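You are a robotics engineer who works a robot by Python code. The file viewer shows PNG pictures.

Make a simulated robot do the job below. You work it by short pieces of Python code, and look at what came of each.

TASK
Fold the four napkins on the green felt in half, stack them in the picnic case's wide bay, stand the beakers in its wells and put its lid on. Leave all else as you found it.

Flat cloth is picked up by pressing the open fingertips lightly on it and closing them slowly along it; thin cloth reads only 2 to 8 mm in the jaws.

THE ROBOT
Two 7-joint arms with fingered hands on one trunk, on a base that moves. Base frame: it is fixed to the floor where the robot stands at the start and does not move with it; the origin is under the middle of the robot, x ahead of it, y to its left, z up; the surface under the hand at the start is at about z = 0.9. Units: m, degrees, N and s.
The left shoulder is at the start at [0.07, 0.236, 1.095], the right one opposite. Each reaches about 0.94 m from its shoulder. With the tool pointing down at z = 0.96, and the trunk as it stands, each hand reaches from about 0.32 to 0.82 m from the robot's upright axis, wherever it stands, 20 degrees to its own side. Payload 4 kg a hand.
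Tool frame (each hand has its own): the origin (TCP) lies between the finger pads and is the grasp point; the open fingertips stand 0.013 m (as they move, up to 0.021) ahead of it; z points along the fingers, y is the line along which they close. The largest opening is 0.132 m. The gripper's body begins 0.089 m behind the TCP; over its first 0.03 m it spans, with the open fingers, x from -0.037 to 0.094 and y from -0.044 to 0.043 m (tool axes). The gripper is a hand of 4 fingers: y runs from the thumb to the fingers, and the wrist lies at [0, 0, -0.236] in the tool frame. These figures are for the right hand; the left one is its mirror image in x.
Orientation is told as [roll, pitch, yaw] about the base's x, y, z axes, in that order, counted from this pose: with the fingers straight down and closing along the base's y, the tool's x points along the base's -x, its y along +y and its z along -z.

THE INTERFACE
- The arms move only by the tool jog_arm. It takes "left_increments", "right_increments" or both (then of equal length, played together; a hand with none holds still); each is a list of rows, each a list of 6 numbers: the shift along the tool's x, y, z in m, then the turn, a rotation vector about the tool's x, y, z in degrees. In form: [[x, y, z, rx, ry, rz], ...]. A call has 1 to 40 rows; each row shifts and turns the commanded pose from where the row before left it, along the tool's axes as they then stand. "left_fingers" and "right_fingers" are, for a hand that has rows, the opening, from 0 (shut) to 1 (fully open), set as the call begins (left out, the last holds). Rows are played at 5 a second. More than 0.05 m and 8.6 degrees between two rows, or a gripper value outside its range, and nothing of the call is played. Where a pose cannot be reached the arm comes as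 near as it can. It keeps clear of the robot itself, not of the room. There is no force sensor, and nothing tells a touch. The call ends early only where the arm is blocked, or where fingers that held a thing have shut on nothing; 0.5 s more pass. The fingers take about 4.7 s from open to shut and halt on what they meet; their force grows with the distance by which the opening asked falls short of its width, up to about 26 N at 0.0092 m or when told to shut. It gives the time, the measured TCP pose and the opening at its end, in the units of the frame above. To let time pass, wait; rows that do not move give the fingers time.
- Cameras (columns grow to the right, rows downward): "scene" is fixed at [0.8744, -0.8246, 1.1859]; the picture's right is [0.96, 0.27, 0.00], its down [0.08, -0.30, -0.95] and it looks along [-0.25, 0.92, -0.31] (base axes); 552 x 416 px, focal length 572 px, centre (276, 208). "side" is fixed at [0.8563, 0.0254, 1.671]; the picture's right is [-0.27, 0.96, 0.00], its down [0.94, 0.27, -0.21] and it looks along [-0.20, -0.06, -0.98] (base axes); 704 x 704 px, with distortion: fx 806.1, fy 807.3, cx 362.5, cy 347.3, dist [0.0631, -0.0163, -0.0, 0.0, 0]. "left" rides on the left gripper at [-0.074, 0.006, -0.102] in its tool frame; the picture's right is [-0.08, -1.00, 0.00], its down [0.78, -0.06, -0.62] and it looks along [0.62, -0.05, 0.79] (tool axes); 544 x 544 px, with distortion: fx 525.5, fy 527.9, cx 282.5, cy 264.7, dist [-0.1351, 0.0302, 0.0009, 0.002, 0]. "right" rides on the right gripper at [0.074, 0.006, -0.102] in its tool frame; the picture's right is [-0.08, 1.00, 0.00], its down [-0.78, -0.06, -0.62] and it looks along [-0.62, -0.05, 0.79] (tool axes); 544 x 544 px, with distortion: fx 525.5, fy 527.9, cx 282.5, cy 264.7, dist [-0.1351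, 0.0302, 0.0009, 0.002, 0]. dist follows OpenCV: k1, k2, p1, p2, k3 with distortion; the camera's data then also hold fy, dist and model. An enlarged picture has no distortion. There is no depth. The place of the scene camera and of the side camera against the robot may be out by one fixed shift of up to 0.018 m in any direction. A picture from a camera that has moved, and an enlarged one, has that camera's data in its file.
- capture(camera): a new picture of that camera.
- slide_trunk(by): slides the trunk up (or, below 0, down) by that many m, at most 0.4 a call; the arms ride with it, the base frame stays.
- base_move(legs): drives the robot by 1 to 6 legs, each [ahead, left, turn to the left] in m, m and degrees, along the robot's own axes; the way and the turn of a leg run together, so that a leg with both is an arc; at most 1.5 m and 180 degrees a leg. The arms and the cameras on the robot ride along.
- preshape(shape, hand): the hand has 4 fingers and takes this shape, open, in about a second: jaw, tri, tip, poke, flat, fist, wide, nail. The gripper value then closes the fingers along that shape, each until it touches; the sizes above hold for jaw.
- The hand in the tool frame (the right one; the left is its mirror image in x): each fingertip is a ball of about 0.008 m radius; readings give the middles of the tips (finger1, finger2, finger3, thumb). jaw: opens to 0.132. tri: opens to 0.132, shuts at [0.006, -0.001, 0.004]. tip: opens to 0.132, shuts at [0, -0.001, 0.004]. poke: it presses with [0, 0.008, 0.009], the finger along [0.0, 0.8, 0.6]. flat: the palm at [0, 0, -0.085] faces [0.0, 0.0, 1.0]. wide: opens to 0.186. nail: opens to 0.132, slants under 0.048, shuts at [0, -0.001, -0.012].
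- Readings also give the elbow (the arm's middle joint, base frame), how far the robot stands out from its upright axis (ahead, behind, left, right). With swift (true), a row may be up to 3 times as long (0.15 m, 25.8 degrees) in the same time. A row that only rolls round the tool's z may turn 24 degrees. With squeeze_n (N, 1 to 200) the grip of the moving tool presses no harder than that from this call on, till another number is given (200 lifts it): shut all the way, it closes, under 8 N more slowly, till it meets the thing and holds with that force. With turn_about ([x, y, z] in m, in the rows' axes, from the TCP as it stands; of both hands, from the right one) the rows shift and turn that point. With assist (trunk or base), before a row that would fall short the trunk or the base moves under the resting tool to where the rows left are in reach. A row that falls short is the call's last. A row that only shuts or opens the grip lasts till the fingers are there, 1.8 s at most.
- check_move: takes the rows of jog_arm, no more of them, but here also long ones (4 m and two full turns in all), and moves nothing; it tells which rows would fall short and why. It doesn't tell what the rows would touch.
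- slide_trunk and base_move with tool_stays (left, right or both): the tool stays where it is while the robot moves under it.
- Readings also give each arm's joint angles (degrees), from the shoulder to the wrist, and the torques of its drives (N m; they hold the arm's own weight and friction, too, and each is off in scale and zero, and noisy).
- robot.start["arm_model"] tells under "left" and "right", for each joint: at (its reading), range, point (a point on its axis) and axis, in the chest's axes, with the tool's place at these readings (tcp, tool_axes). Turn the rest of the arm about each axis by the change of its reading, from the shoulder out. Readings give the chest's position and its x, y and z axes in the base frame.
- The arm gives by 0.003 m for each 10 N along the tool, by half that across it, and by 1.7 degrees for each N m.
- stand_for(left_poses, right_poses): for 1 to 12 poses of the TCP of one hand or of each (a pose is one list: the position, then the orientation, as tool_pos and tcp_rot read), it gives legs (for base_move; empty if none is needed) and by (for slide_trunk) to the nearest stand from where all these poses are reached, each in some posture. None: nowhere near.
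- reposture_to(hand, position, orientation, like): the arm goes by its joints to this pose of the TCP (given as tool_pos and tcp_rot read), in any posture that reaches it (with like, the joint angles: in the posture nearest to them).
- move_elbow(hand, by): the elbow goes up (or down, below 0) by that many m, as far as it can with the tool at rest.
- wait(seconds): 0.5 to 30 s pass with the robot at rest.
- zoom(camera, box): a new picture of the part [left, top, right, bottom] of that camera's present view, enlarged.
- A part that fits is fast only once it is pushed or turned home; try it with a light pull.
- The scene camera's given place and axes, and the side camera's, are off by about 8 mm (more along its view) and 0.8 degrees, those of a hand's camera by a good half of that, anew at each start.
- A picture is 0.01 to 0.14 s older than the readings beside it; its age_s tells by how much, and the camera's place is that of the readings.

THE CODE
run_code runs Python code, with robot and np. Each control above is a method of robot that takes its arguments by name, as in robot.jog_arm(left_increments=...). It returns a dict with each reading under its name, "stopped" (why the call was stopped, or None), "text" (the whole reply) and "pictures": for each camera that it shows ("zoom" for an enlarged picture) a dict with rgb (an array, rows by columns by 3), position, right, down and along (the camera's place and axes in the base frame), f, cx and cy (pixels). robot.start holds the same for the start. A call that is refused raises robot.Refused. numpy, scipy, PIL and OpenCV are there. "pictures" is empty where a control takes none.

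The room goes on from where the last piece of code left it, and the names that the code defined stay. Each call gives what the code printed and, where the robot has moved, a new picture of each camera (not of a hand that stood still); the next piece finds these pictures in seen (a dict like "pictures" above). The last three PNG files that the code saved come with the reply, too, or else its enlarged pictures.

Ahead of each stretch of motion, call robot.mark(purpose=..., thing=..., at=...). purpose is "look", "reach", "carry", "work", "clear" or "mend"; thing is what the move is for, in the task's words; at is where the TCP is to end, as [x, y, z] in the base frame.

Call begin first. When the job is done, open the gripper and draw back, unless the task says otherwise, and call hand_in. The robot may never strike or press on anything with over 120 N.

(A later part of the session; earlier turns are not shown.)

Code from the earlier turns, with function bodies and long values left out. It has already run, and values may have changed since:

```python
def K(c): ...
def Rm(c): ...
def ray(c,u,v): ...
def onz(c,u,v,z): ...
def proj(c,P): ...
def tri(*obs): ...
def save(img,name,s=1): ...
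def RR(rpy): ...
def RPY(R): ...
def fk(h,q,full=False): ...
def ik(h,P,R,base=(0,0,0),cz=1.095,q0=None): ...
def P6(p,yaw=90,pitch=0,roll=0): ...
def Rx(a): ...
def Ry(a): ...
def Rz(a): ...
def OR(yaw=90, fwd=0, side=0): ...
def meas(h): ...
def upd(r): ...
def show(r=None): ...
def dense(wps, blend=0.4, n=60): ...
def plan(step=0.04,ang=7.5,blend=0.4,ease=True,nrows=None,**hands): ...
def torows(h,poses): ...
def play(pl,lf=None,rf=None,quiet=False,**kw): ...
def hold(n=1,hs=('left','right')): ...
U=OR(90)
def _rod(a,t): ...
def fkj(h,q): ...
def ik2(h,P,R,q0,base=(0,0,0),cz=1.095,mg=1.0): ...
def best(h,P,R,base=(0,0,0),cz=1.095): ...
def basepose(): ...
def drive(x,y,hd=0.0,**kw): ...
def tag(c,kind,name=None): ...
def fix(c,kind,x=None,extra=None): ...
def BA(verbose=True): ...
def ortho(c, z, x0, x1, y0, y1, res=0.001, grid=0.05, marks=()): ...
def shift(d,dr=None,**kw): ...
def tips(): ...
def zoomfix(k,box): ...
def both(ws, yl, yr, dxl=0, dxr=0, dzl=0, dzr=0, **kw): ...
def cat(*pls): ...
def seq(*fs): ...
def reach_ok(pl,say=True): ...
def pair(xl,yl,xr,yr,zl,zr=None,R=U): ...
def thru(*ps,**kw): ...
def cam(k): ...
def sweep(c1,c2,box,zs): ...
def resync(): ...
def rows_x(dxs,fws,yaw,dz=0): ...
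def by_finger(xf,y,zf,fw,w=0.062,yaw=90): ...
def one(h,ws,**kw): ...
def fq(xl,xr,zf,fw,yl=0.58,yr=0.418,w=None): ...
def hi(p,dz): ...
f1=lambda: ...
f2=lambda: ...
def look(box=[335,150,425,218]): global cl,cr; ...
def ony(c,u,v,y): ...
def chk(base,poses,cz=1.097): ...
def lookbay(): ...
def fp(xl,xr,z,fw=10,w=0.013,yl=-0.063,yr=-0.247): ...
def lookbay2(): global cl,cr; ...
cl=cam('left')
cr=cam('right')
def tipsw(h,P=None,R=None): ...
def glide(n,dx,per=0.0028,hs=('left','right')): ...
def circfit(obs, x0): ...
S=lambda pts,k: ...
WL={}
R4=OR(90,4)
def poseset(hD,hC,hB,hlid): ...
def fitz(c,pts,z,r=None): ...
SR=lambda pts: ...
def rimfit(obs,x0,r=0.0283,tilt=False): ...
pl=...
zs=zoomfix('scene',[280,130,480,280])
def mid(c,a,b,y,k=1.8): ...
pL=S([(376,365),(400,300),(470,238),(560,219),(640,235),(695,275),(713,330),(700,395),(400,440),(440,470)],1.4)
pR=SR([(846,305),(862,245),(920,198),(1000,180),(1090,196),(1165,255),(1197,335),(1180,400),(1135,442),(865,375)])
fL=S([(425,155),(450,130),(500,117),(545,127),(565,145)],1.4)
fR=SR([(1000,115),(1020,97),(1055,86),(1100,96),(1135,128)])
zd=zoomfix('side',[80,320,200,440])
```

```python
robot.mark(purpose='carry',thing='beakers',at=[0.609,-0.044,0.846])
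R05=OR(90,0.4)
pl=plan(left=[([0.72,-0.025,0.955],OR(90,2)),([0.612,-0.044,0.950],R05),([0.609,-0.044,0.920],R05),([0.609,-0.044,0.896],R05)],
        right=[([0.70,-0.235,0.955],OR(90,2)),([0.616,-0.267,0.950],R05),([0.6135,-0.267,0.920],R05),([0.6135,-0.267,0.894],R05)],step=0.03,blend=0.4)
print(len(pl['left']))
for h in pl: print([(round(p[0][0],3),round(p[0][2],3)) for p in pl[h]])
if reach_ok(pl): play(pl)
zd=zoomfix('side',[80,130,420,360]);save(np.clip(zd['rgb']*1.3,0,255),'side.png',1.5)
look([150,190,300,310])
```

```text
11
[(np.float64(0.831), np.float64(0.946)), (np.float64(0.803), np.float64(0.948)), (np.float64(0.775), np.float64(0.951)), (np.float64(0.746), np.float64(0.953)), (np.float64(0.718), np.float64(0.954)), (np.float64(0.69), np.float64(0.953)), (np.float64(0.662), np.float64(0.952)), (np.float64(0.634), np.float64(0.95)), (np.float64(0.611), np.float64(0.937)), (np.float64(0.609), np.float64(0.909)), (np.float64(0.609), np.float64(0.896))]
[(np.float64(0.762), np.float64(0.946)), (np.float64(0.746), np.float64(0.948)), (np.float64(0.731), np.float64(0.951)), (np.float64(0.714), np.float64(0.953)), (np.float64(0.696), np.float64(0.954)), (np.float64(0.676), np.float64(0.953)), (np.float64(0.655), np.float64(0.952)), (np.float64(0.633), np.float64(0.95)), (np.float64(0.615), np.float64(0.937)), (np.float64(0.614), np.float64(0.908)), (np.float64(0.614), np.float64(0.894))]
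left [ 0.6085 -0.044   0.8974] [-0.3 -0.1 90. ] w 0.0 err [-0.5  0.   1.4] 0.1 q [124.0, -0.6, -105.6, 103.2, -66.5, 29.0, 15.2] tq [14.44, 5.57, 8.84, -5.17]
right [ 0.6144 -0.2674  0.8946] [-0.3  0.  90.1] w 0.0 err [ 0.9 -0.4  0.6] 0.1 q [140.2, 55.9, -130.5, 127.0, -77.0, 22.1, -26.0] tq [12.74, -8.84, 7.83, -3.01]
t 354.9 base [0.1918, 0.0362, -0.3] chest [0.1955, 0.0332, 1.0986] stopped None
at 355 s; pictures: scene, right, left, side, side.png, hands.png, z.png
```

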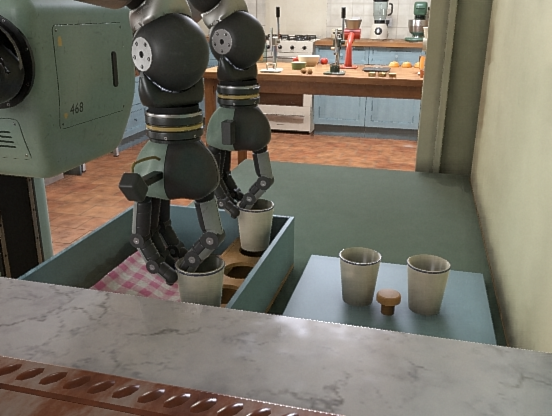

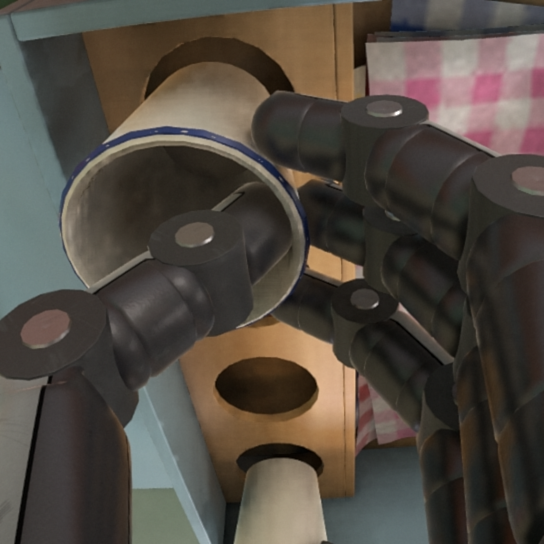

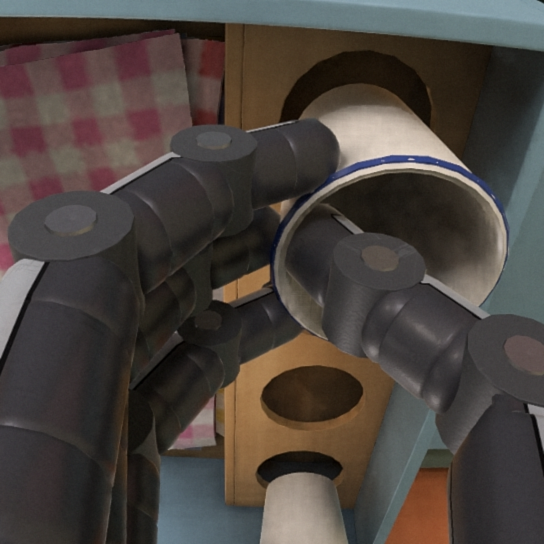

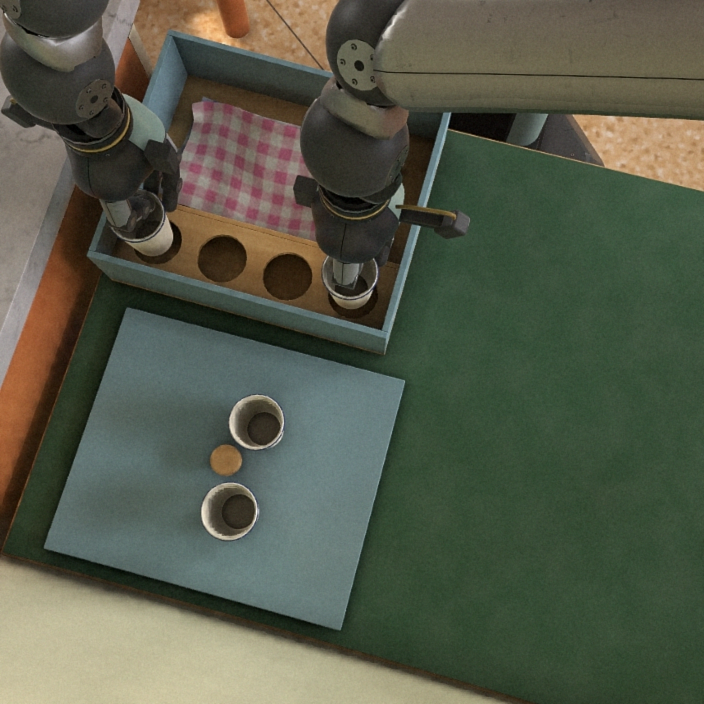

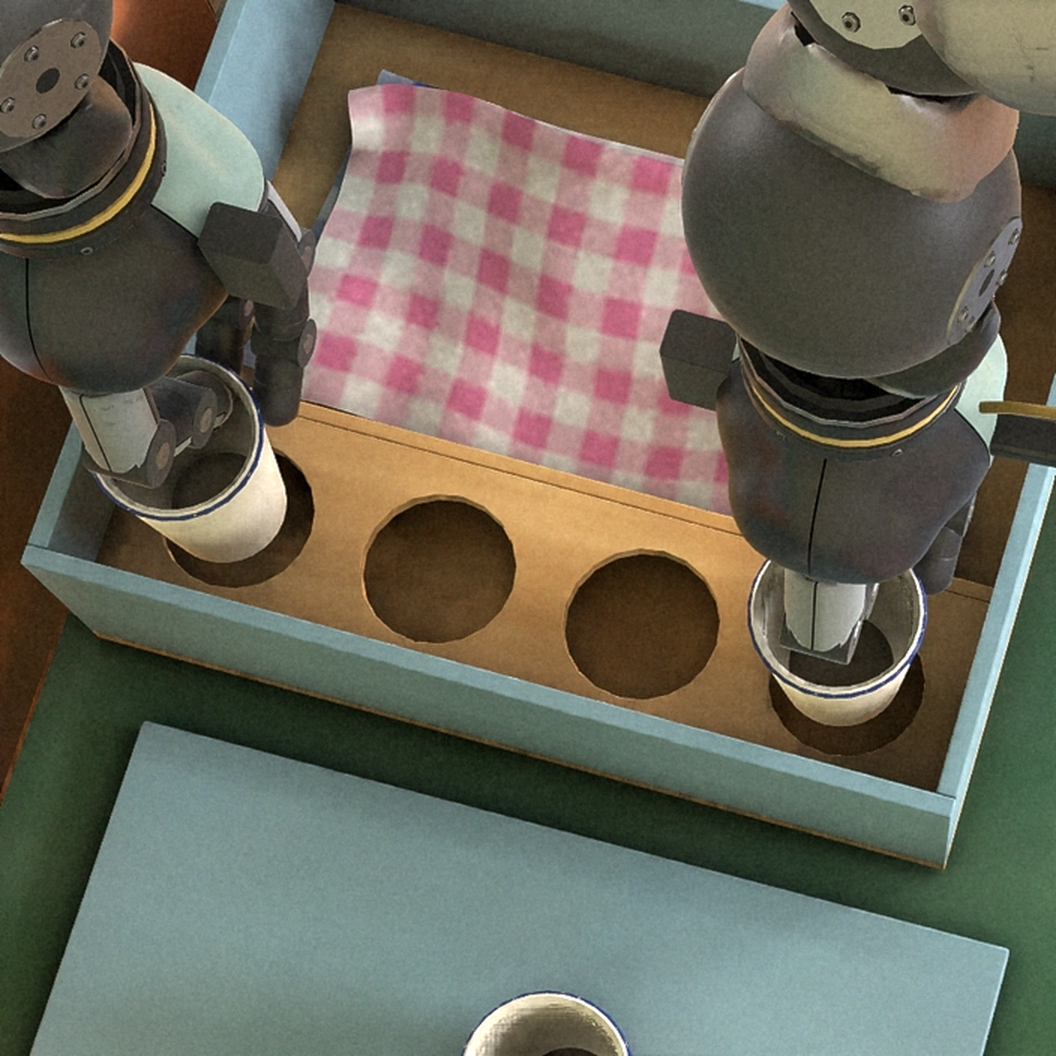

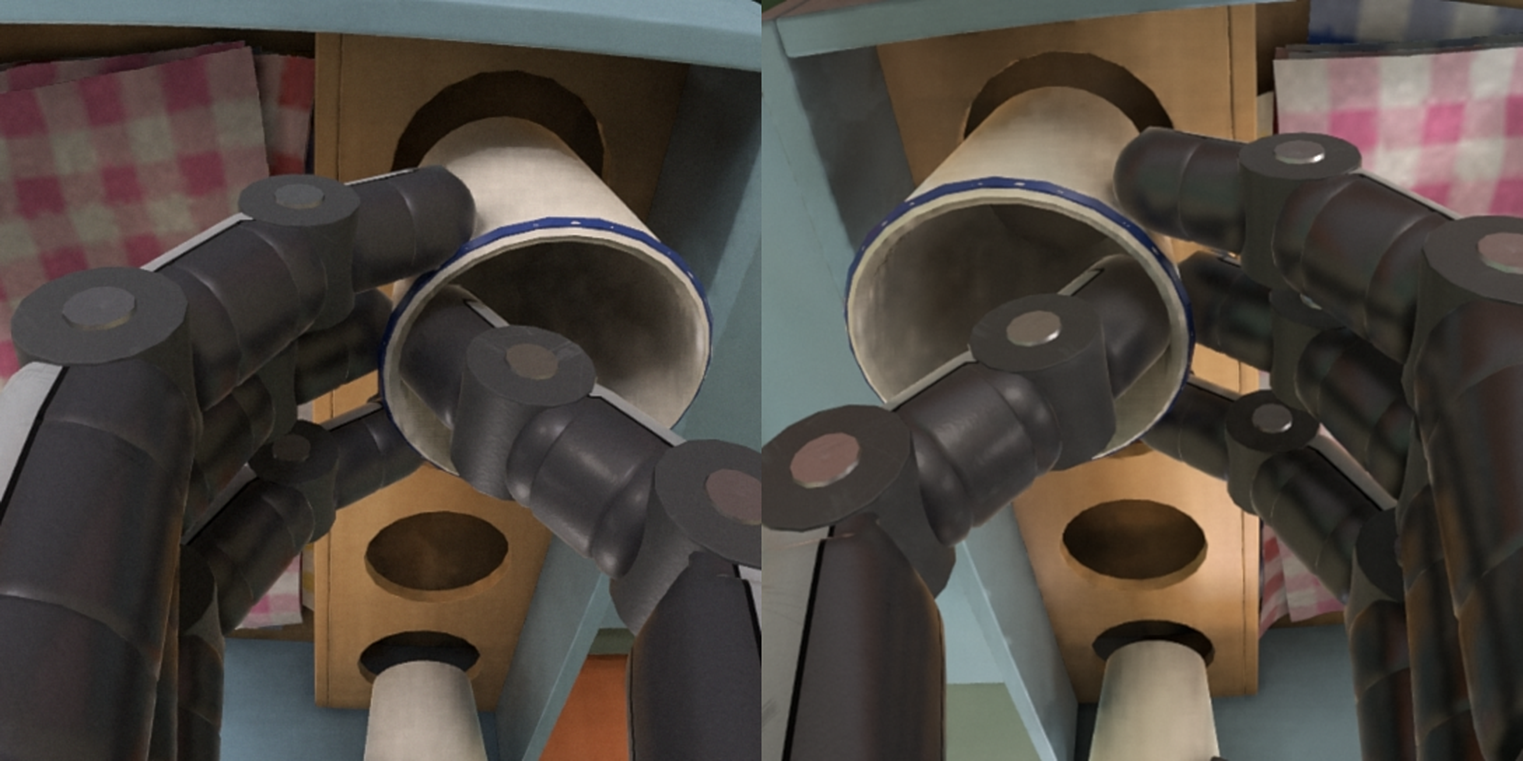

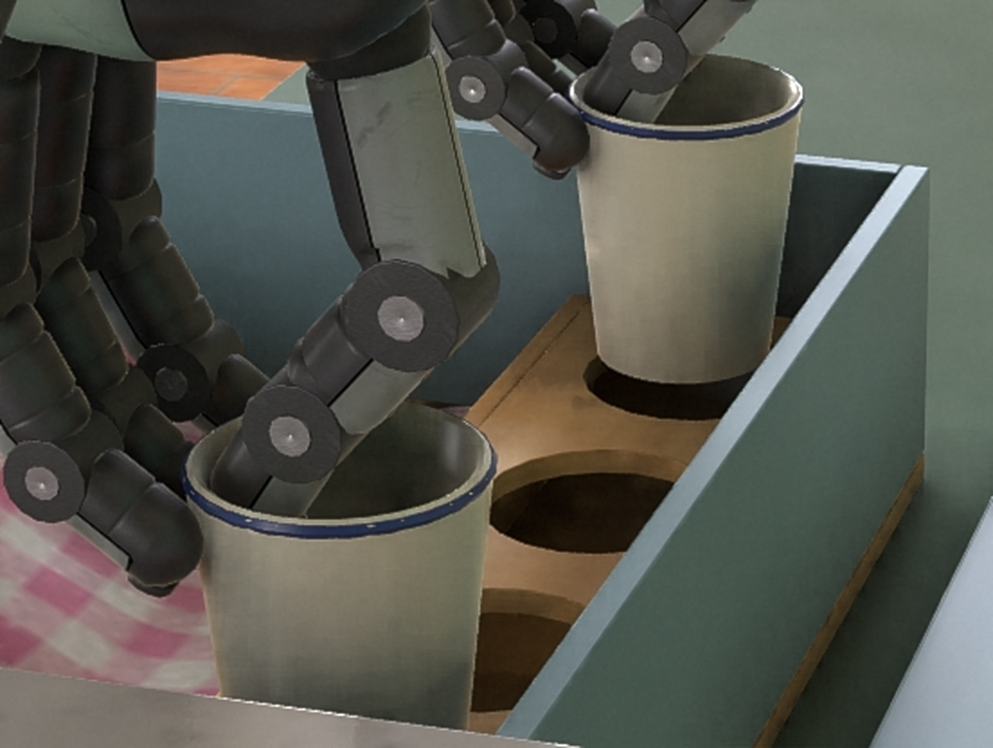

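```python
zs=zoomfix('scene',[150,190,300,310])
r_,d1=mid(zs,(570,90),(804,100),-0.045);b_,d2=mid(zs,(597,352),(768,358),-0.045);print('D rim',r_.round(4),'foot',b_.round(4),d1,d2)
r_,d1=mid(zs,(182,470),(497,468),-0.269);print('A rim',r_.round(4),d1)
zf=b_[2]
print('side D rim',rimfit([(zd,S([(748,610),(775,675),(840,699),(905,675),(928,620)],1.5)),(zs,S([(570,90),(804,100),(690,134)],1.8))],[0.63,-0.045,0.903]))
print('side A rim',rimfit([(zd,S([(100,485),(165,521),(235,495),(263,430),(235,372)],1.5)),(zs,S([(182,470),(497,468),(340,532)],1.8))],[0.63,-0.269,0.903]))
print('side D foot',fitz(zd,S([(800,710),(845,725),(885,708)],1.5),zf,0.0205),'A foot',fitz(zd,S([(190,553),(225,562),(265,545),(286,500)],1.5),zf,0.0205), WL['W1'].round(4),WL['W4'].round(4))
print('hand: well L',fitz(cl,S([(392,165),(420,103),(505,70),(580,100),(607,160)],1.4),0.824,0.0272),'foot',fitz(cl,S([(425,155),(450,130),(500,117),(545,127),(565,145)],1.4),zf-0.002,0.0205))
print('hand: well R',fitz(cr,SR([(963,135),(990,80),(1065,51),(1140,75),(1173,125)]),0.824,0.0272),'foot',fitz(cr,SR([(1000,115),(1020,97),(1055,86),(1100,96),(1135,128)]),zf-0.002,0.0205))
```

```text
D rim [ 0.6269 -0.045   0.9   ] foot [ 0.6258 -0.045   0.8325] 0.05859070348655046 0.04406761275503971
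A rim [ 0.6316 -0.269   0.9028] 0.06215730548762793
side D rim (array([ 0.629 , -0.0484,  0.9016]), np.float64(1.07))
side A rim (array([ 0.6326, -0.2689,  0.904 ]), np.float64(0.36))
side D foot (array([ 0.6276, -0.0489]), np.float64(0.0002)) A foot (array([ 0.6311, -0.2711]), np.float64(0.0004)) [ 0.629  -0.0462  0.0272] [ 0.6309 -0.2689  0.0272]
hand: well L (array([ 0.6342, -0.0427]), np.float64(0.0005)) foot (array([ 0.6331, -0.045 ]), np.float64(0.0004))
hand: well R (array([ 0.6347, -0.2704]), np.float64(0.0004)) foot (array([ 0.6354, -0.2705]), np.float64(0.0003))
at 355 s; pictures: 735_zoom.png
```

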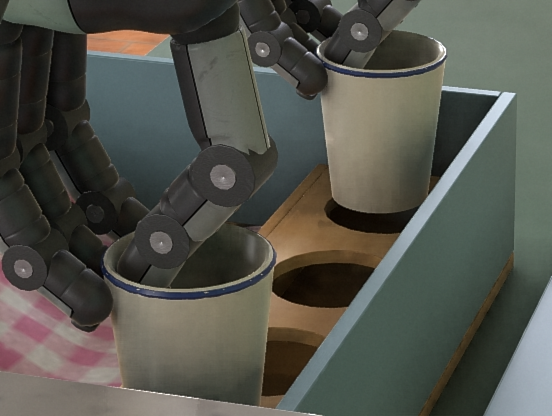

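```python
R1=OR(90,1.2)
pl=plan(left=[([0.6095,-0.0418,0.885],R1),([0.6095,-0.0418,0.849],R1)],right=[([0.612,-0.2668,0.882],R1),([0.612,-0.2668,0.845],R1)],step=0.01)
if reach_ok(pl): play(pl)
tips()
zd=zoomfix('side',[80,130,420,360]);save(np.clip(zd['rgb']*1.3,0,255),'side.png',1.5)
look([150,190,300,310]);zs=zoomfix('scene',[150,190,300,310])
```

```text
left [ 0.608  -0.0424  0.8529] [-1.1 -0.1 90. ] w 0.0 err [-1.5 -0.6  3.9] 0.1 q [119.5, -1.5, -108.3, 104.5, -64.5, 22.7, 16.6] tq [13.47, 4.14, 7.69, -3.96]
right [ 0.6128 -0.267   0.848 ] [-1.2  0.2 90.1] w 0.0 err [ 0.8 -0.2  3. ] 0.2 q [135.1, 56.3, -133.4, 128.5, -72.2, 14.4, -24.6] tq [11.24, -7.4, 6.17, -1.37]
t 356.6 base [0.1918, 0.0362, -0.3] chest [0.194, 0.0335, 1.0991] stopped None
left [[-0.0004, 0.0032], [0.0083, 0.0046], [0.001, 0.0032], [-0.006, 0.0031]]
right [[0.0032, 0.0031], [0.008, 0.0047], [0.0006, 0.0034], [-0.0067, 0.0019]]
at 357 s; pictures: scene, right, left, side, side.png, hands.png, z.png
```

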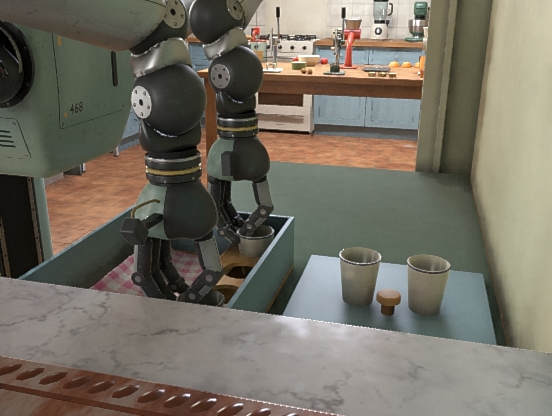

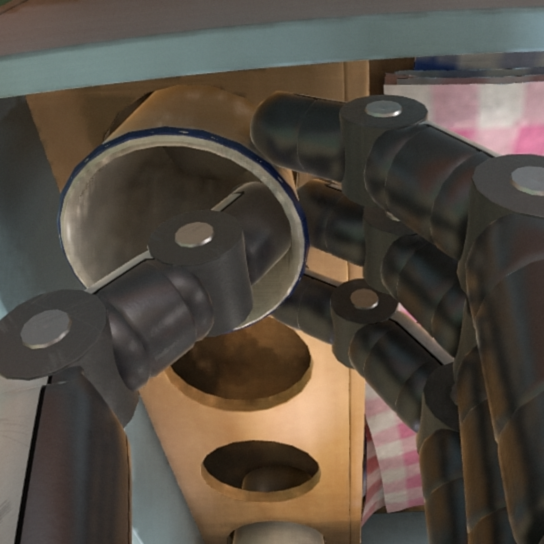

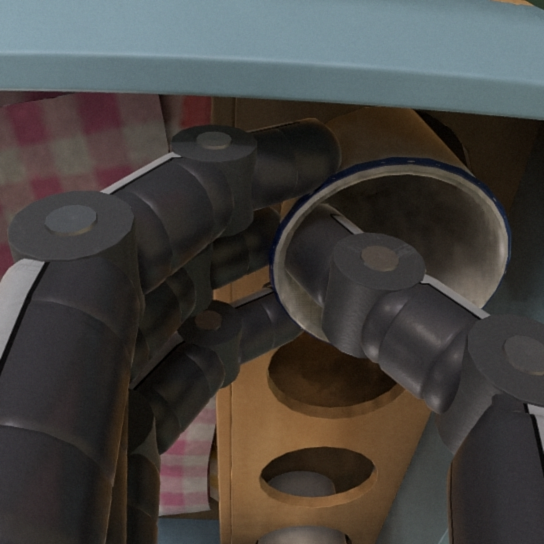

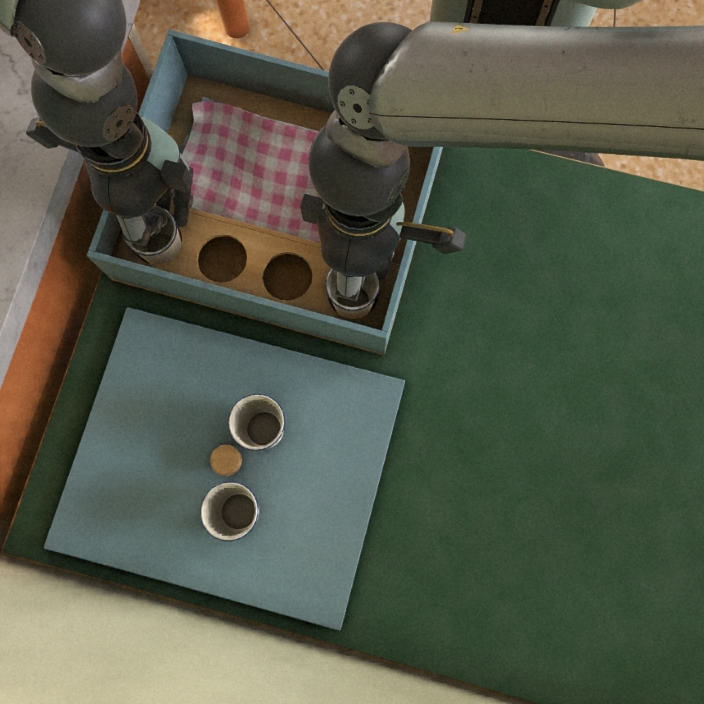

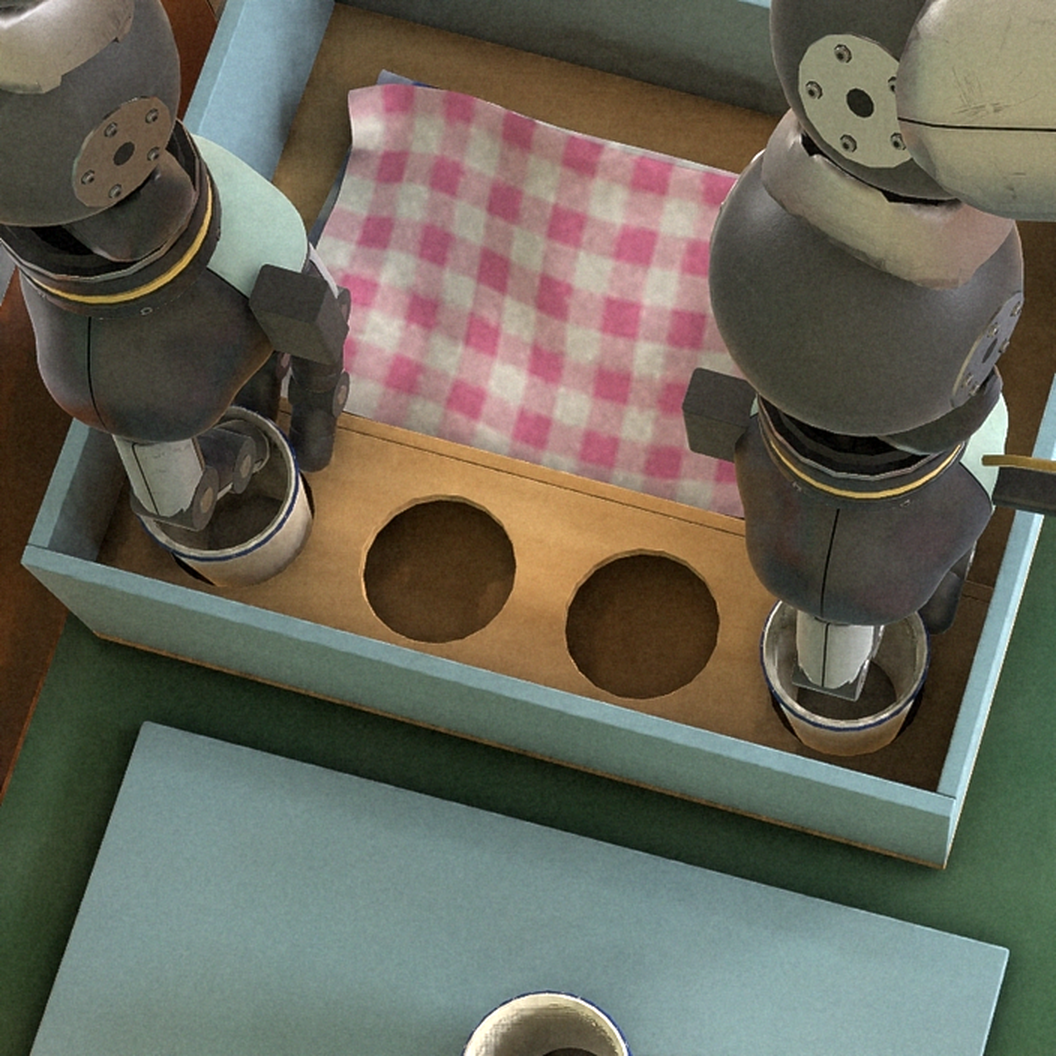

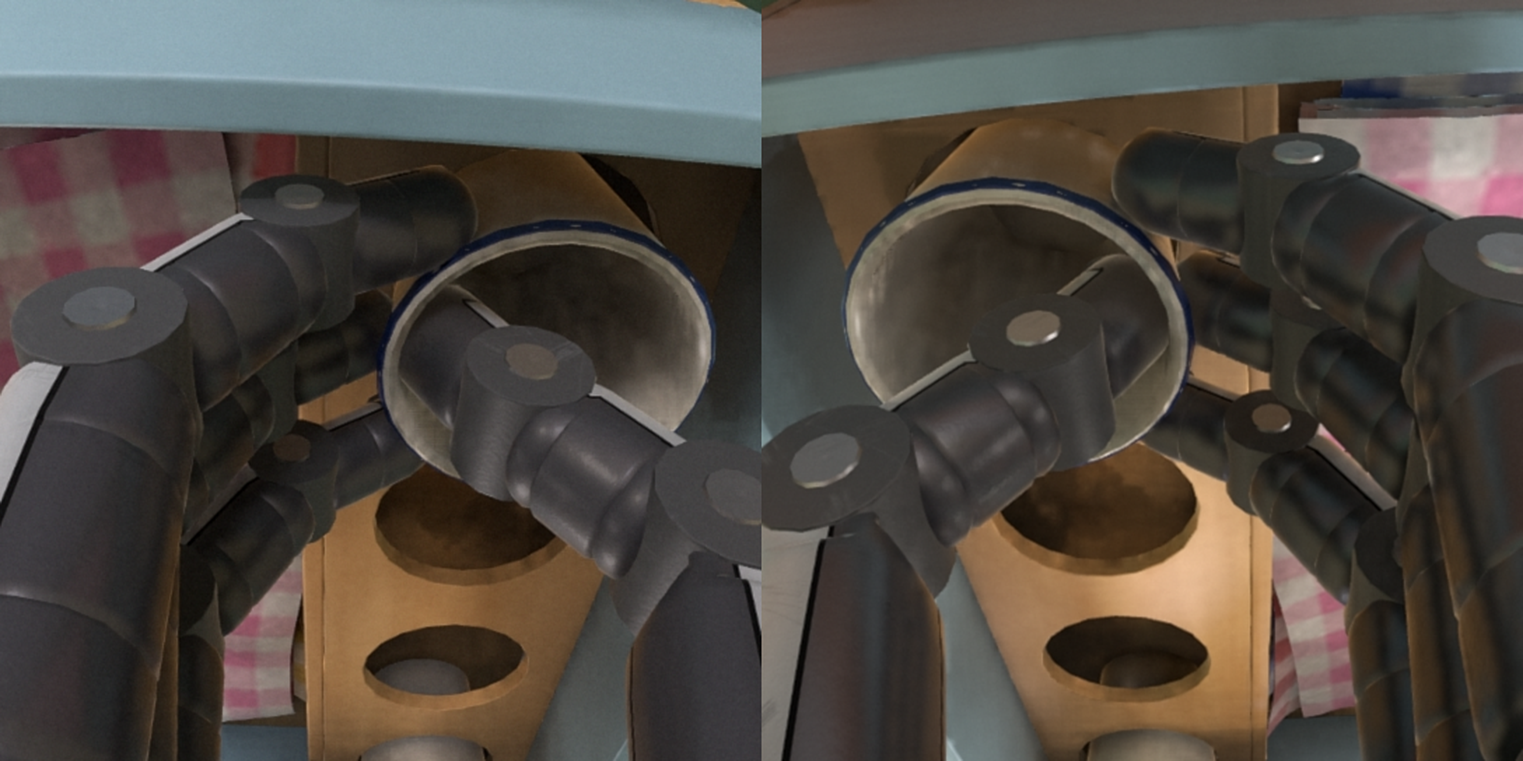

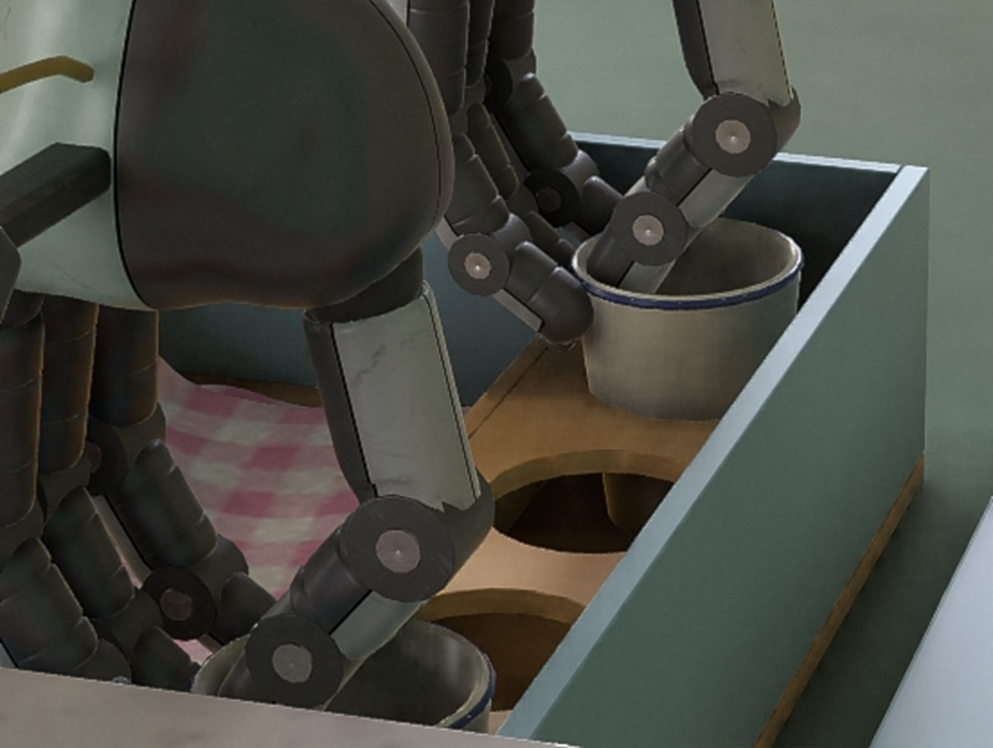

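```python
robot.mark(purpose='clear',thing='beakers',at=[0.609,-0.042,0.90])
p0=plan(left=[([0.6090,-0.042,0.8515],R1)],right=[([0.612,-0.2668,0.847],R1)],nrows=4,ease=False)
play(p0,lf=0.018/0.132,rf=0.018/0.132,quiet=True)
p1=plan(left=[([0.609,-0.042,0.895],R1)],right=[([0.612,-0.2668,0.893],R1)],step=0.022)
play(p1,quiet=True)
robot.mark(purpose='reach',thing='beakers',at=[0.771,-0.096,0.853])
p2=plan(left=[([0.625,-0.047,0.912],R1),([0.755,-0.092,0.912],R1),([0.771,-0.096,0.888],R1)],right=[([0.625,-0.267,0.912],R1),([0.72,-0.27,0.92],R1),([0.74,-0.27,0.92],R1)],step=0.035,blend=0.5)
if reach_ok(p2): play(p2,lf=0.022/0.132,rf=0.022/0.132)
zd=zoomfix('side',[80,130,420,360]);save(np.clip(zd['rgb']*1.3,0,255),'side.png',1.2)
look([170,170,400,330])
```

```text
["left hand would fall short: row 7 (row 7: the arm would meet the robot's body; short by 0.008 m and 0.0 degrees; the last pose is in reach with the trunk moved by 0.05 m; with assist the robot looks for a place from which the rows are in reach)"]
at 360 s; pictures: scene, right, left, side, side.png, hands.png, z.png
```

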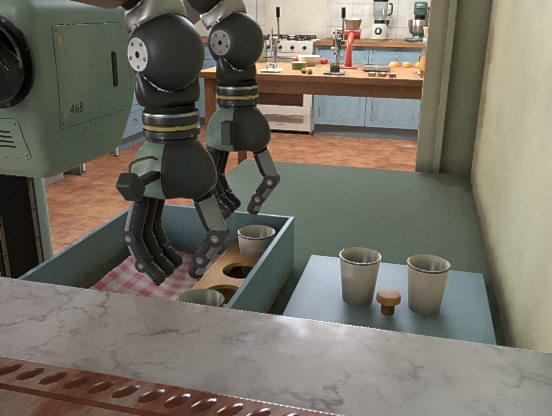

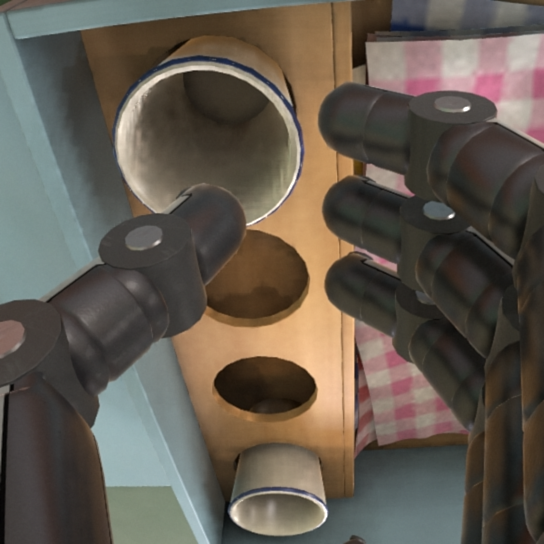

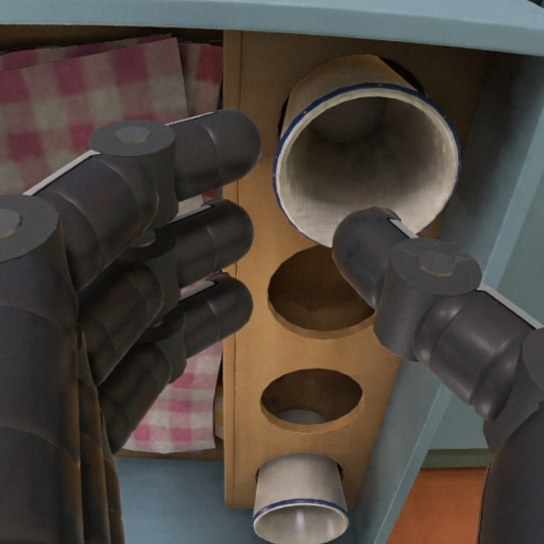

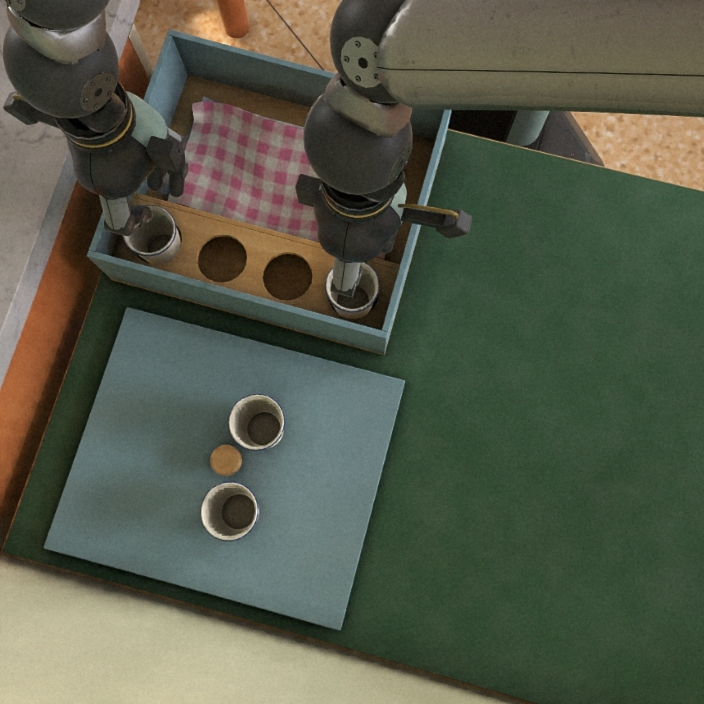

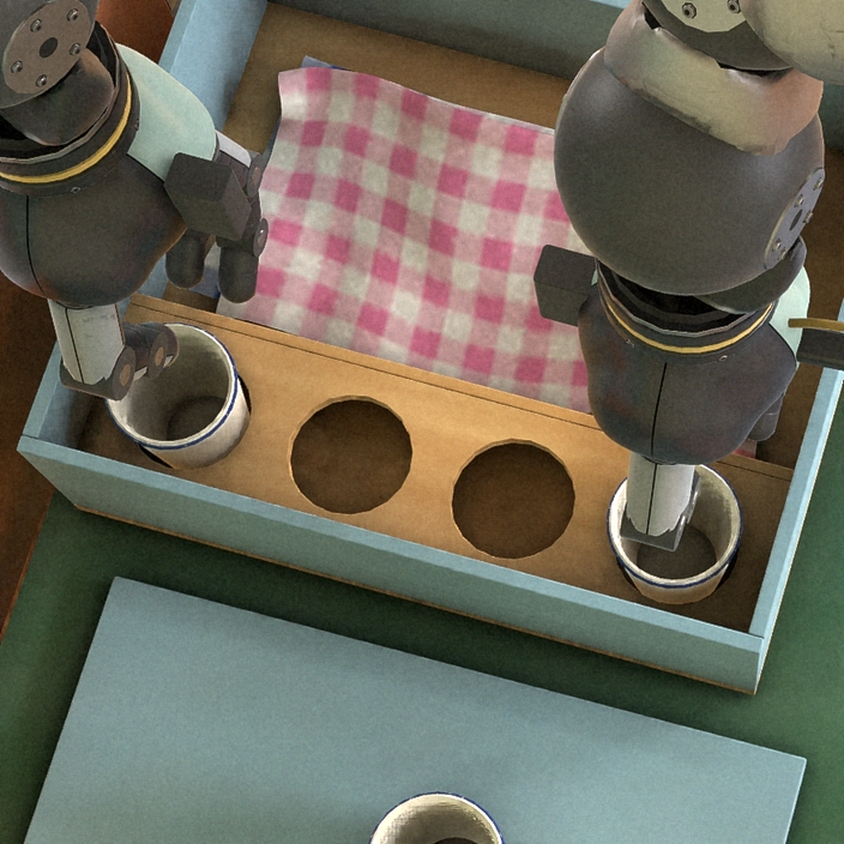

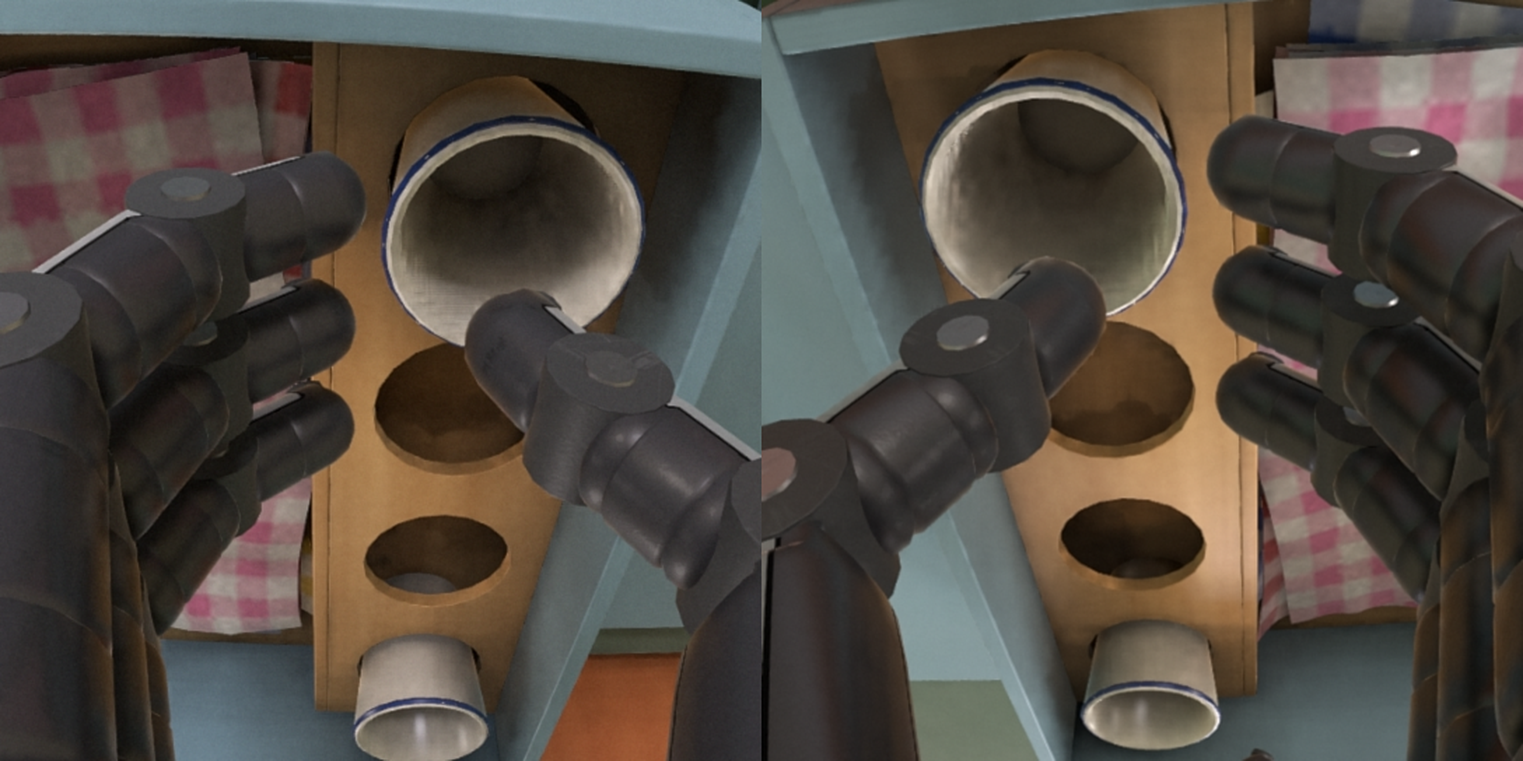

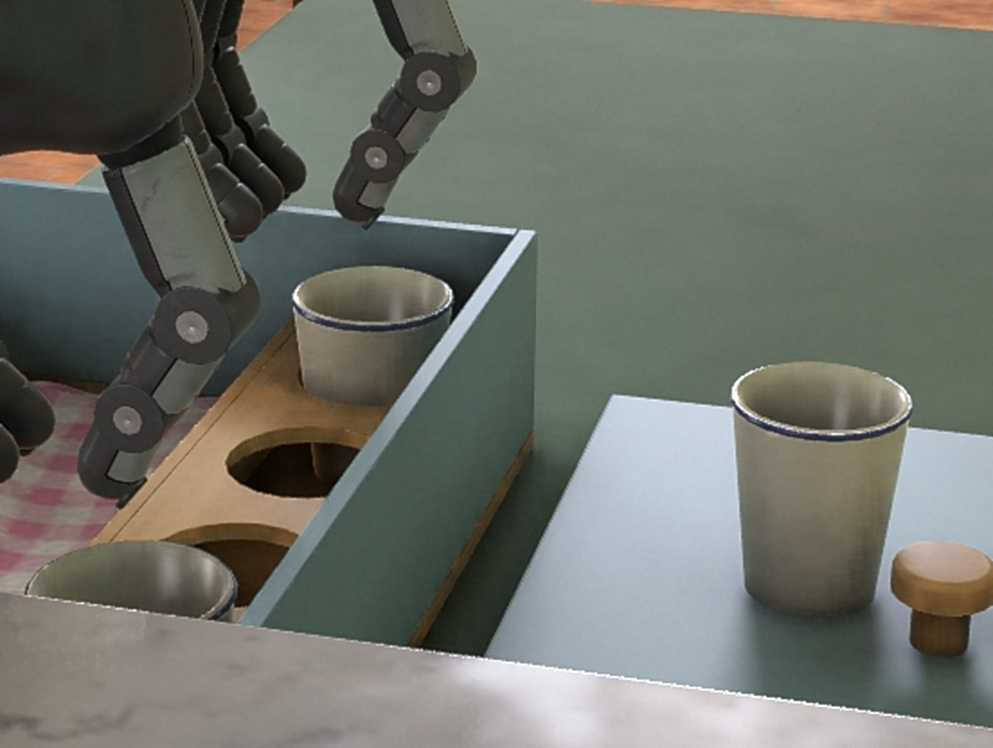

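```python
robot.mark(purpose='reach',thing='beakers',at=[0.775,-0.098,0.853])
p2=plan(left=[([0.607,-0.02,0.925],R1),([0.59,0.15,0.96],U),([0.58,0.20,0.96],U)],right=[([0.625,-0.258,0.912],R1),([0.762,-0.113,0.912],R1),([0.775,-0.098,0.888],R1)],step=0.035,blend=0.5)
print(len(p2['left']))
if reach_ok(p2): play(p2,lf=0.022/0.132,rf=0.022/0.132)
look([280,170,480,330])
```

```text
9
left [0.5791 0.1989 0.9616] [-0.3  0.  89.9] w 0.0224 err [-0.9 -1.1  1.6] 0.3 q [141.1, 38.8, -113.5, 131.6, -71.7, 35.3, 0.3] tq [10.76, -2.31, 7.55, -5.87]
right [ 0.7752 -0.0978  0.8892] [-1.3  0.1 90.1] w 0.0215 err [0.2 0.2 1.2] 0.2 q [123.3, 19.2, -124.5, 89.9, -67.1, 29.9, -22.5] tq [20.72, -1.27, 7.24, -4.33]
t 363.1 base [0.1918, 0.0362, -0.3] chest [0.1956, 0.0351, 1.0991] stopped None
at 363 s; pictures: scene, right, left, side, hands.png, z.png
```

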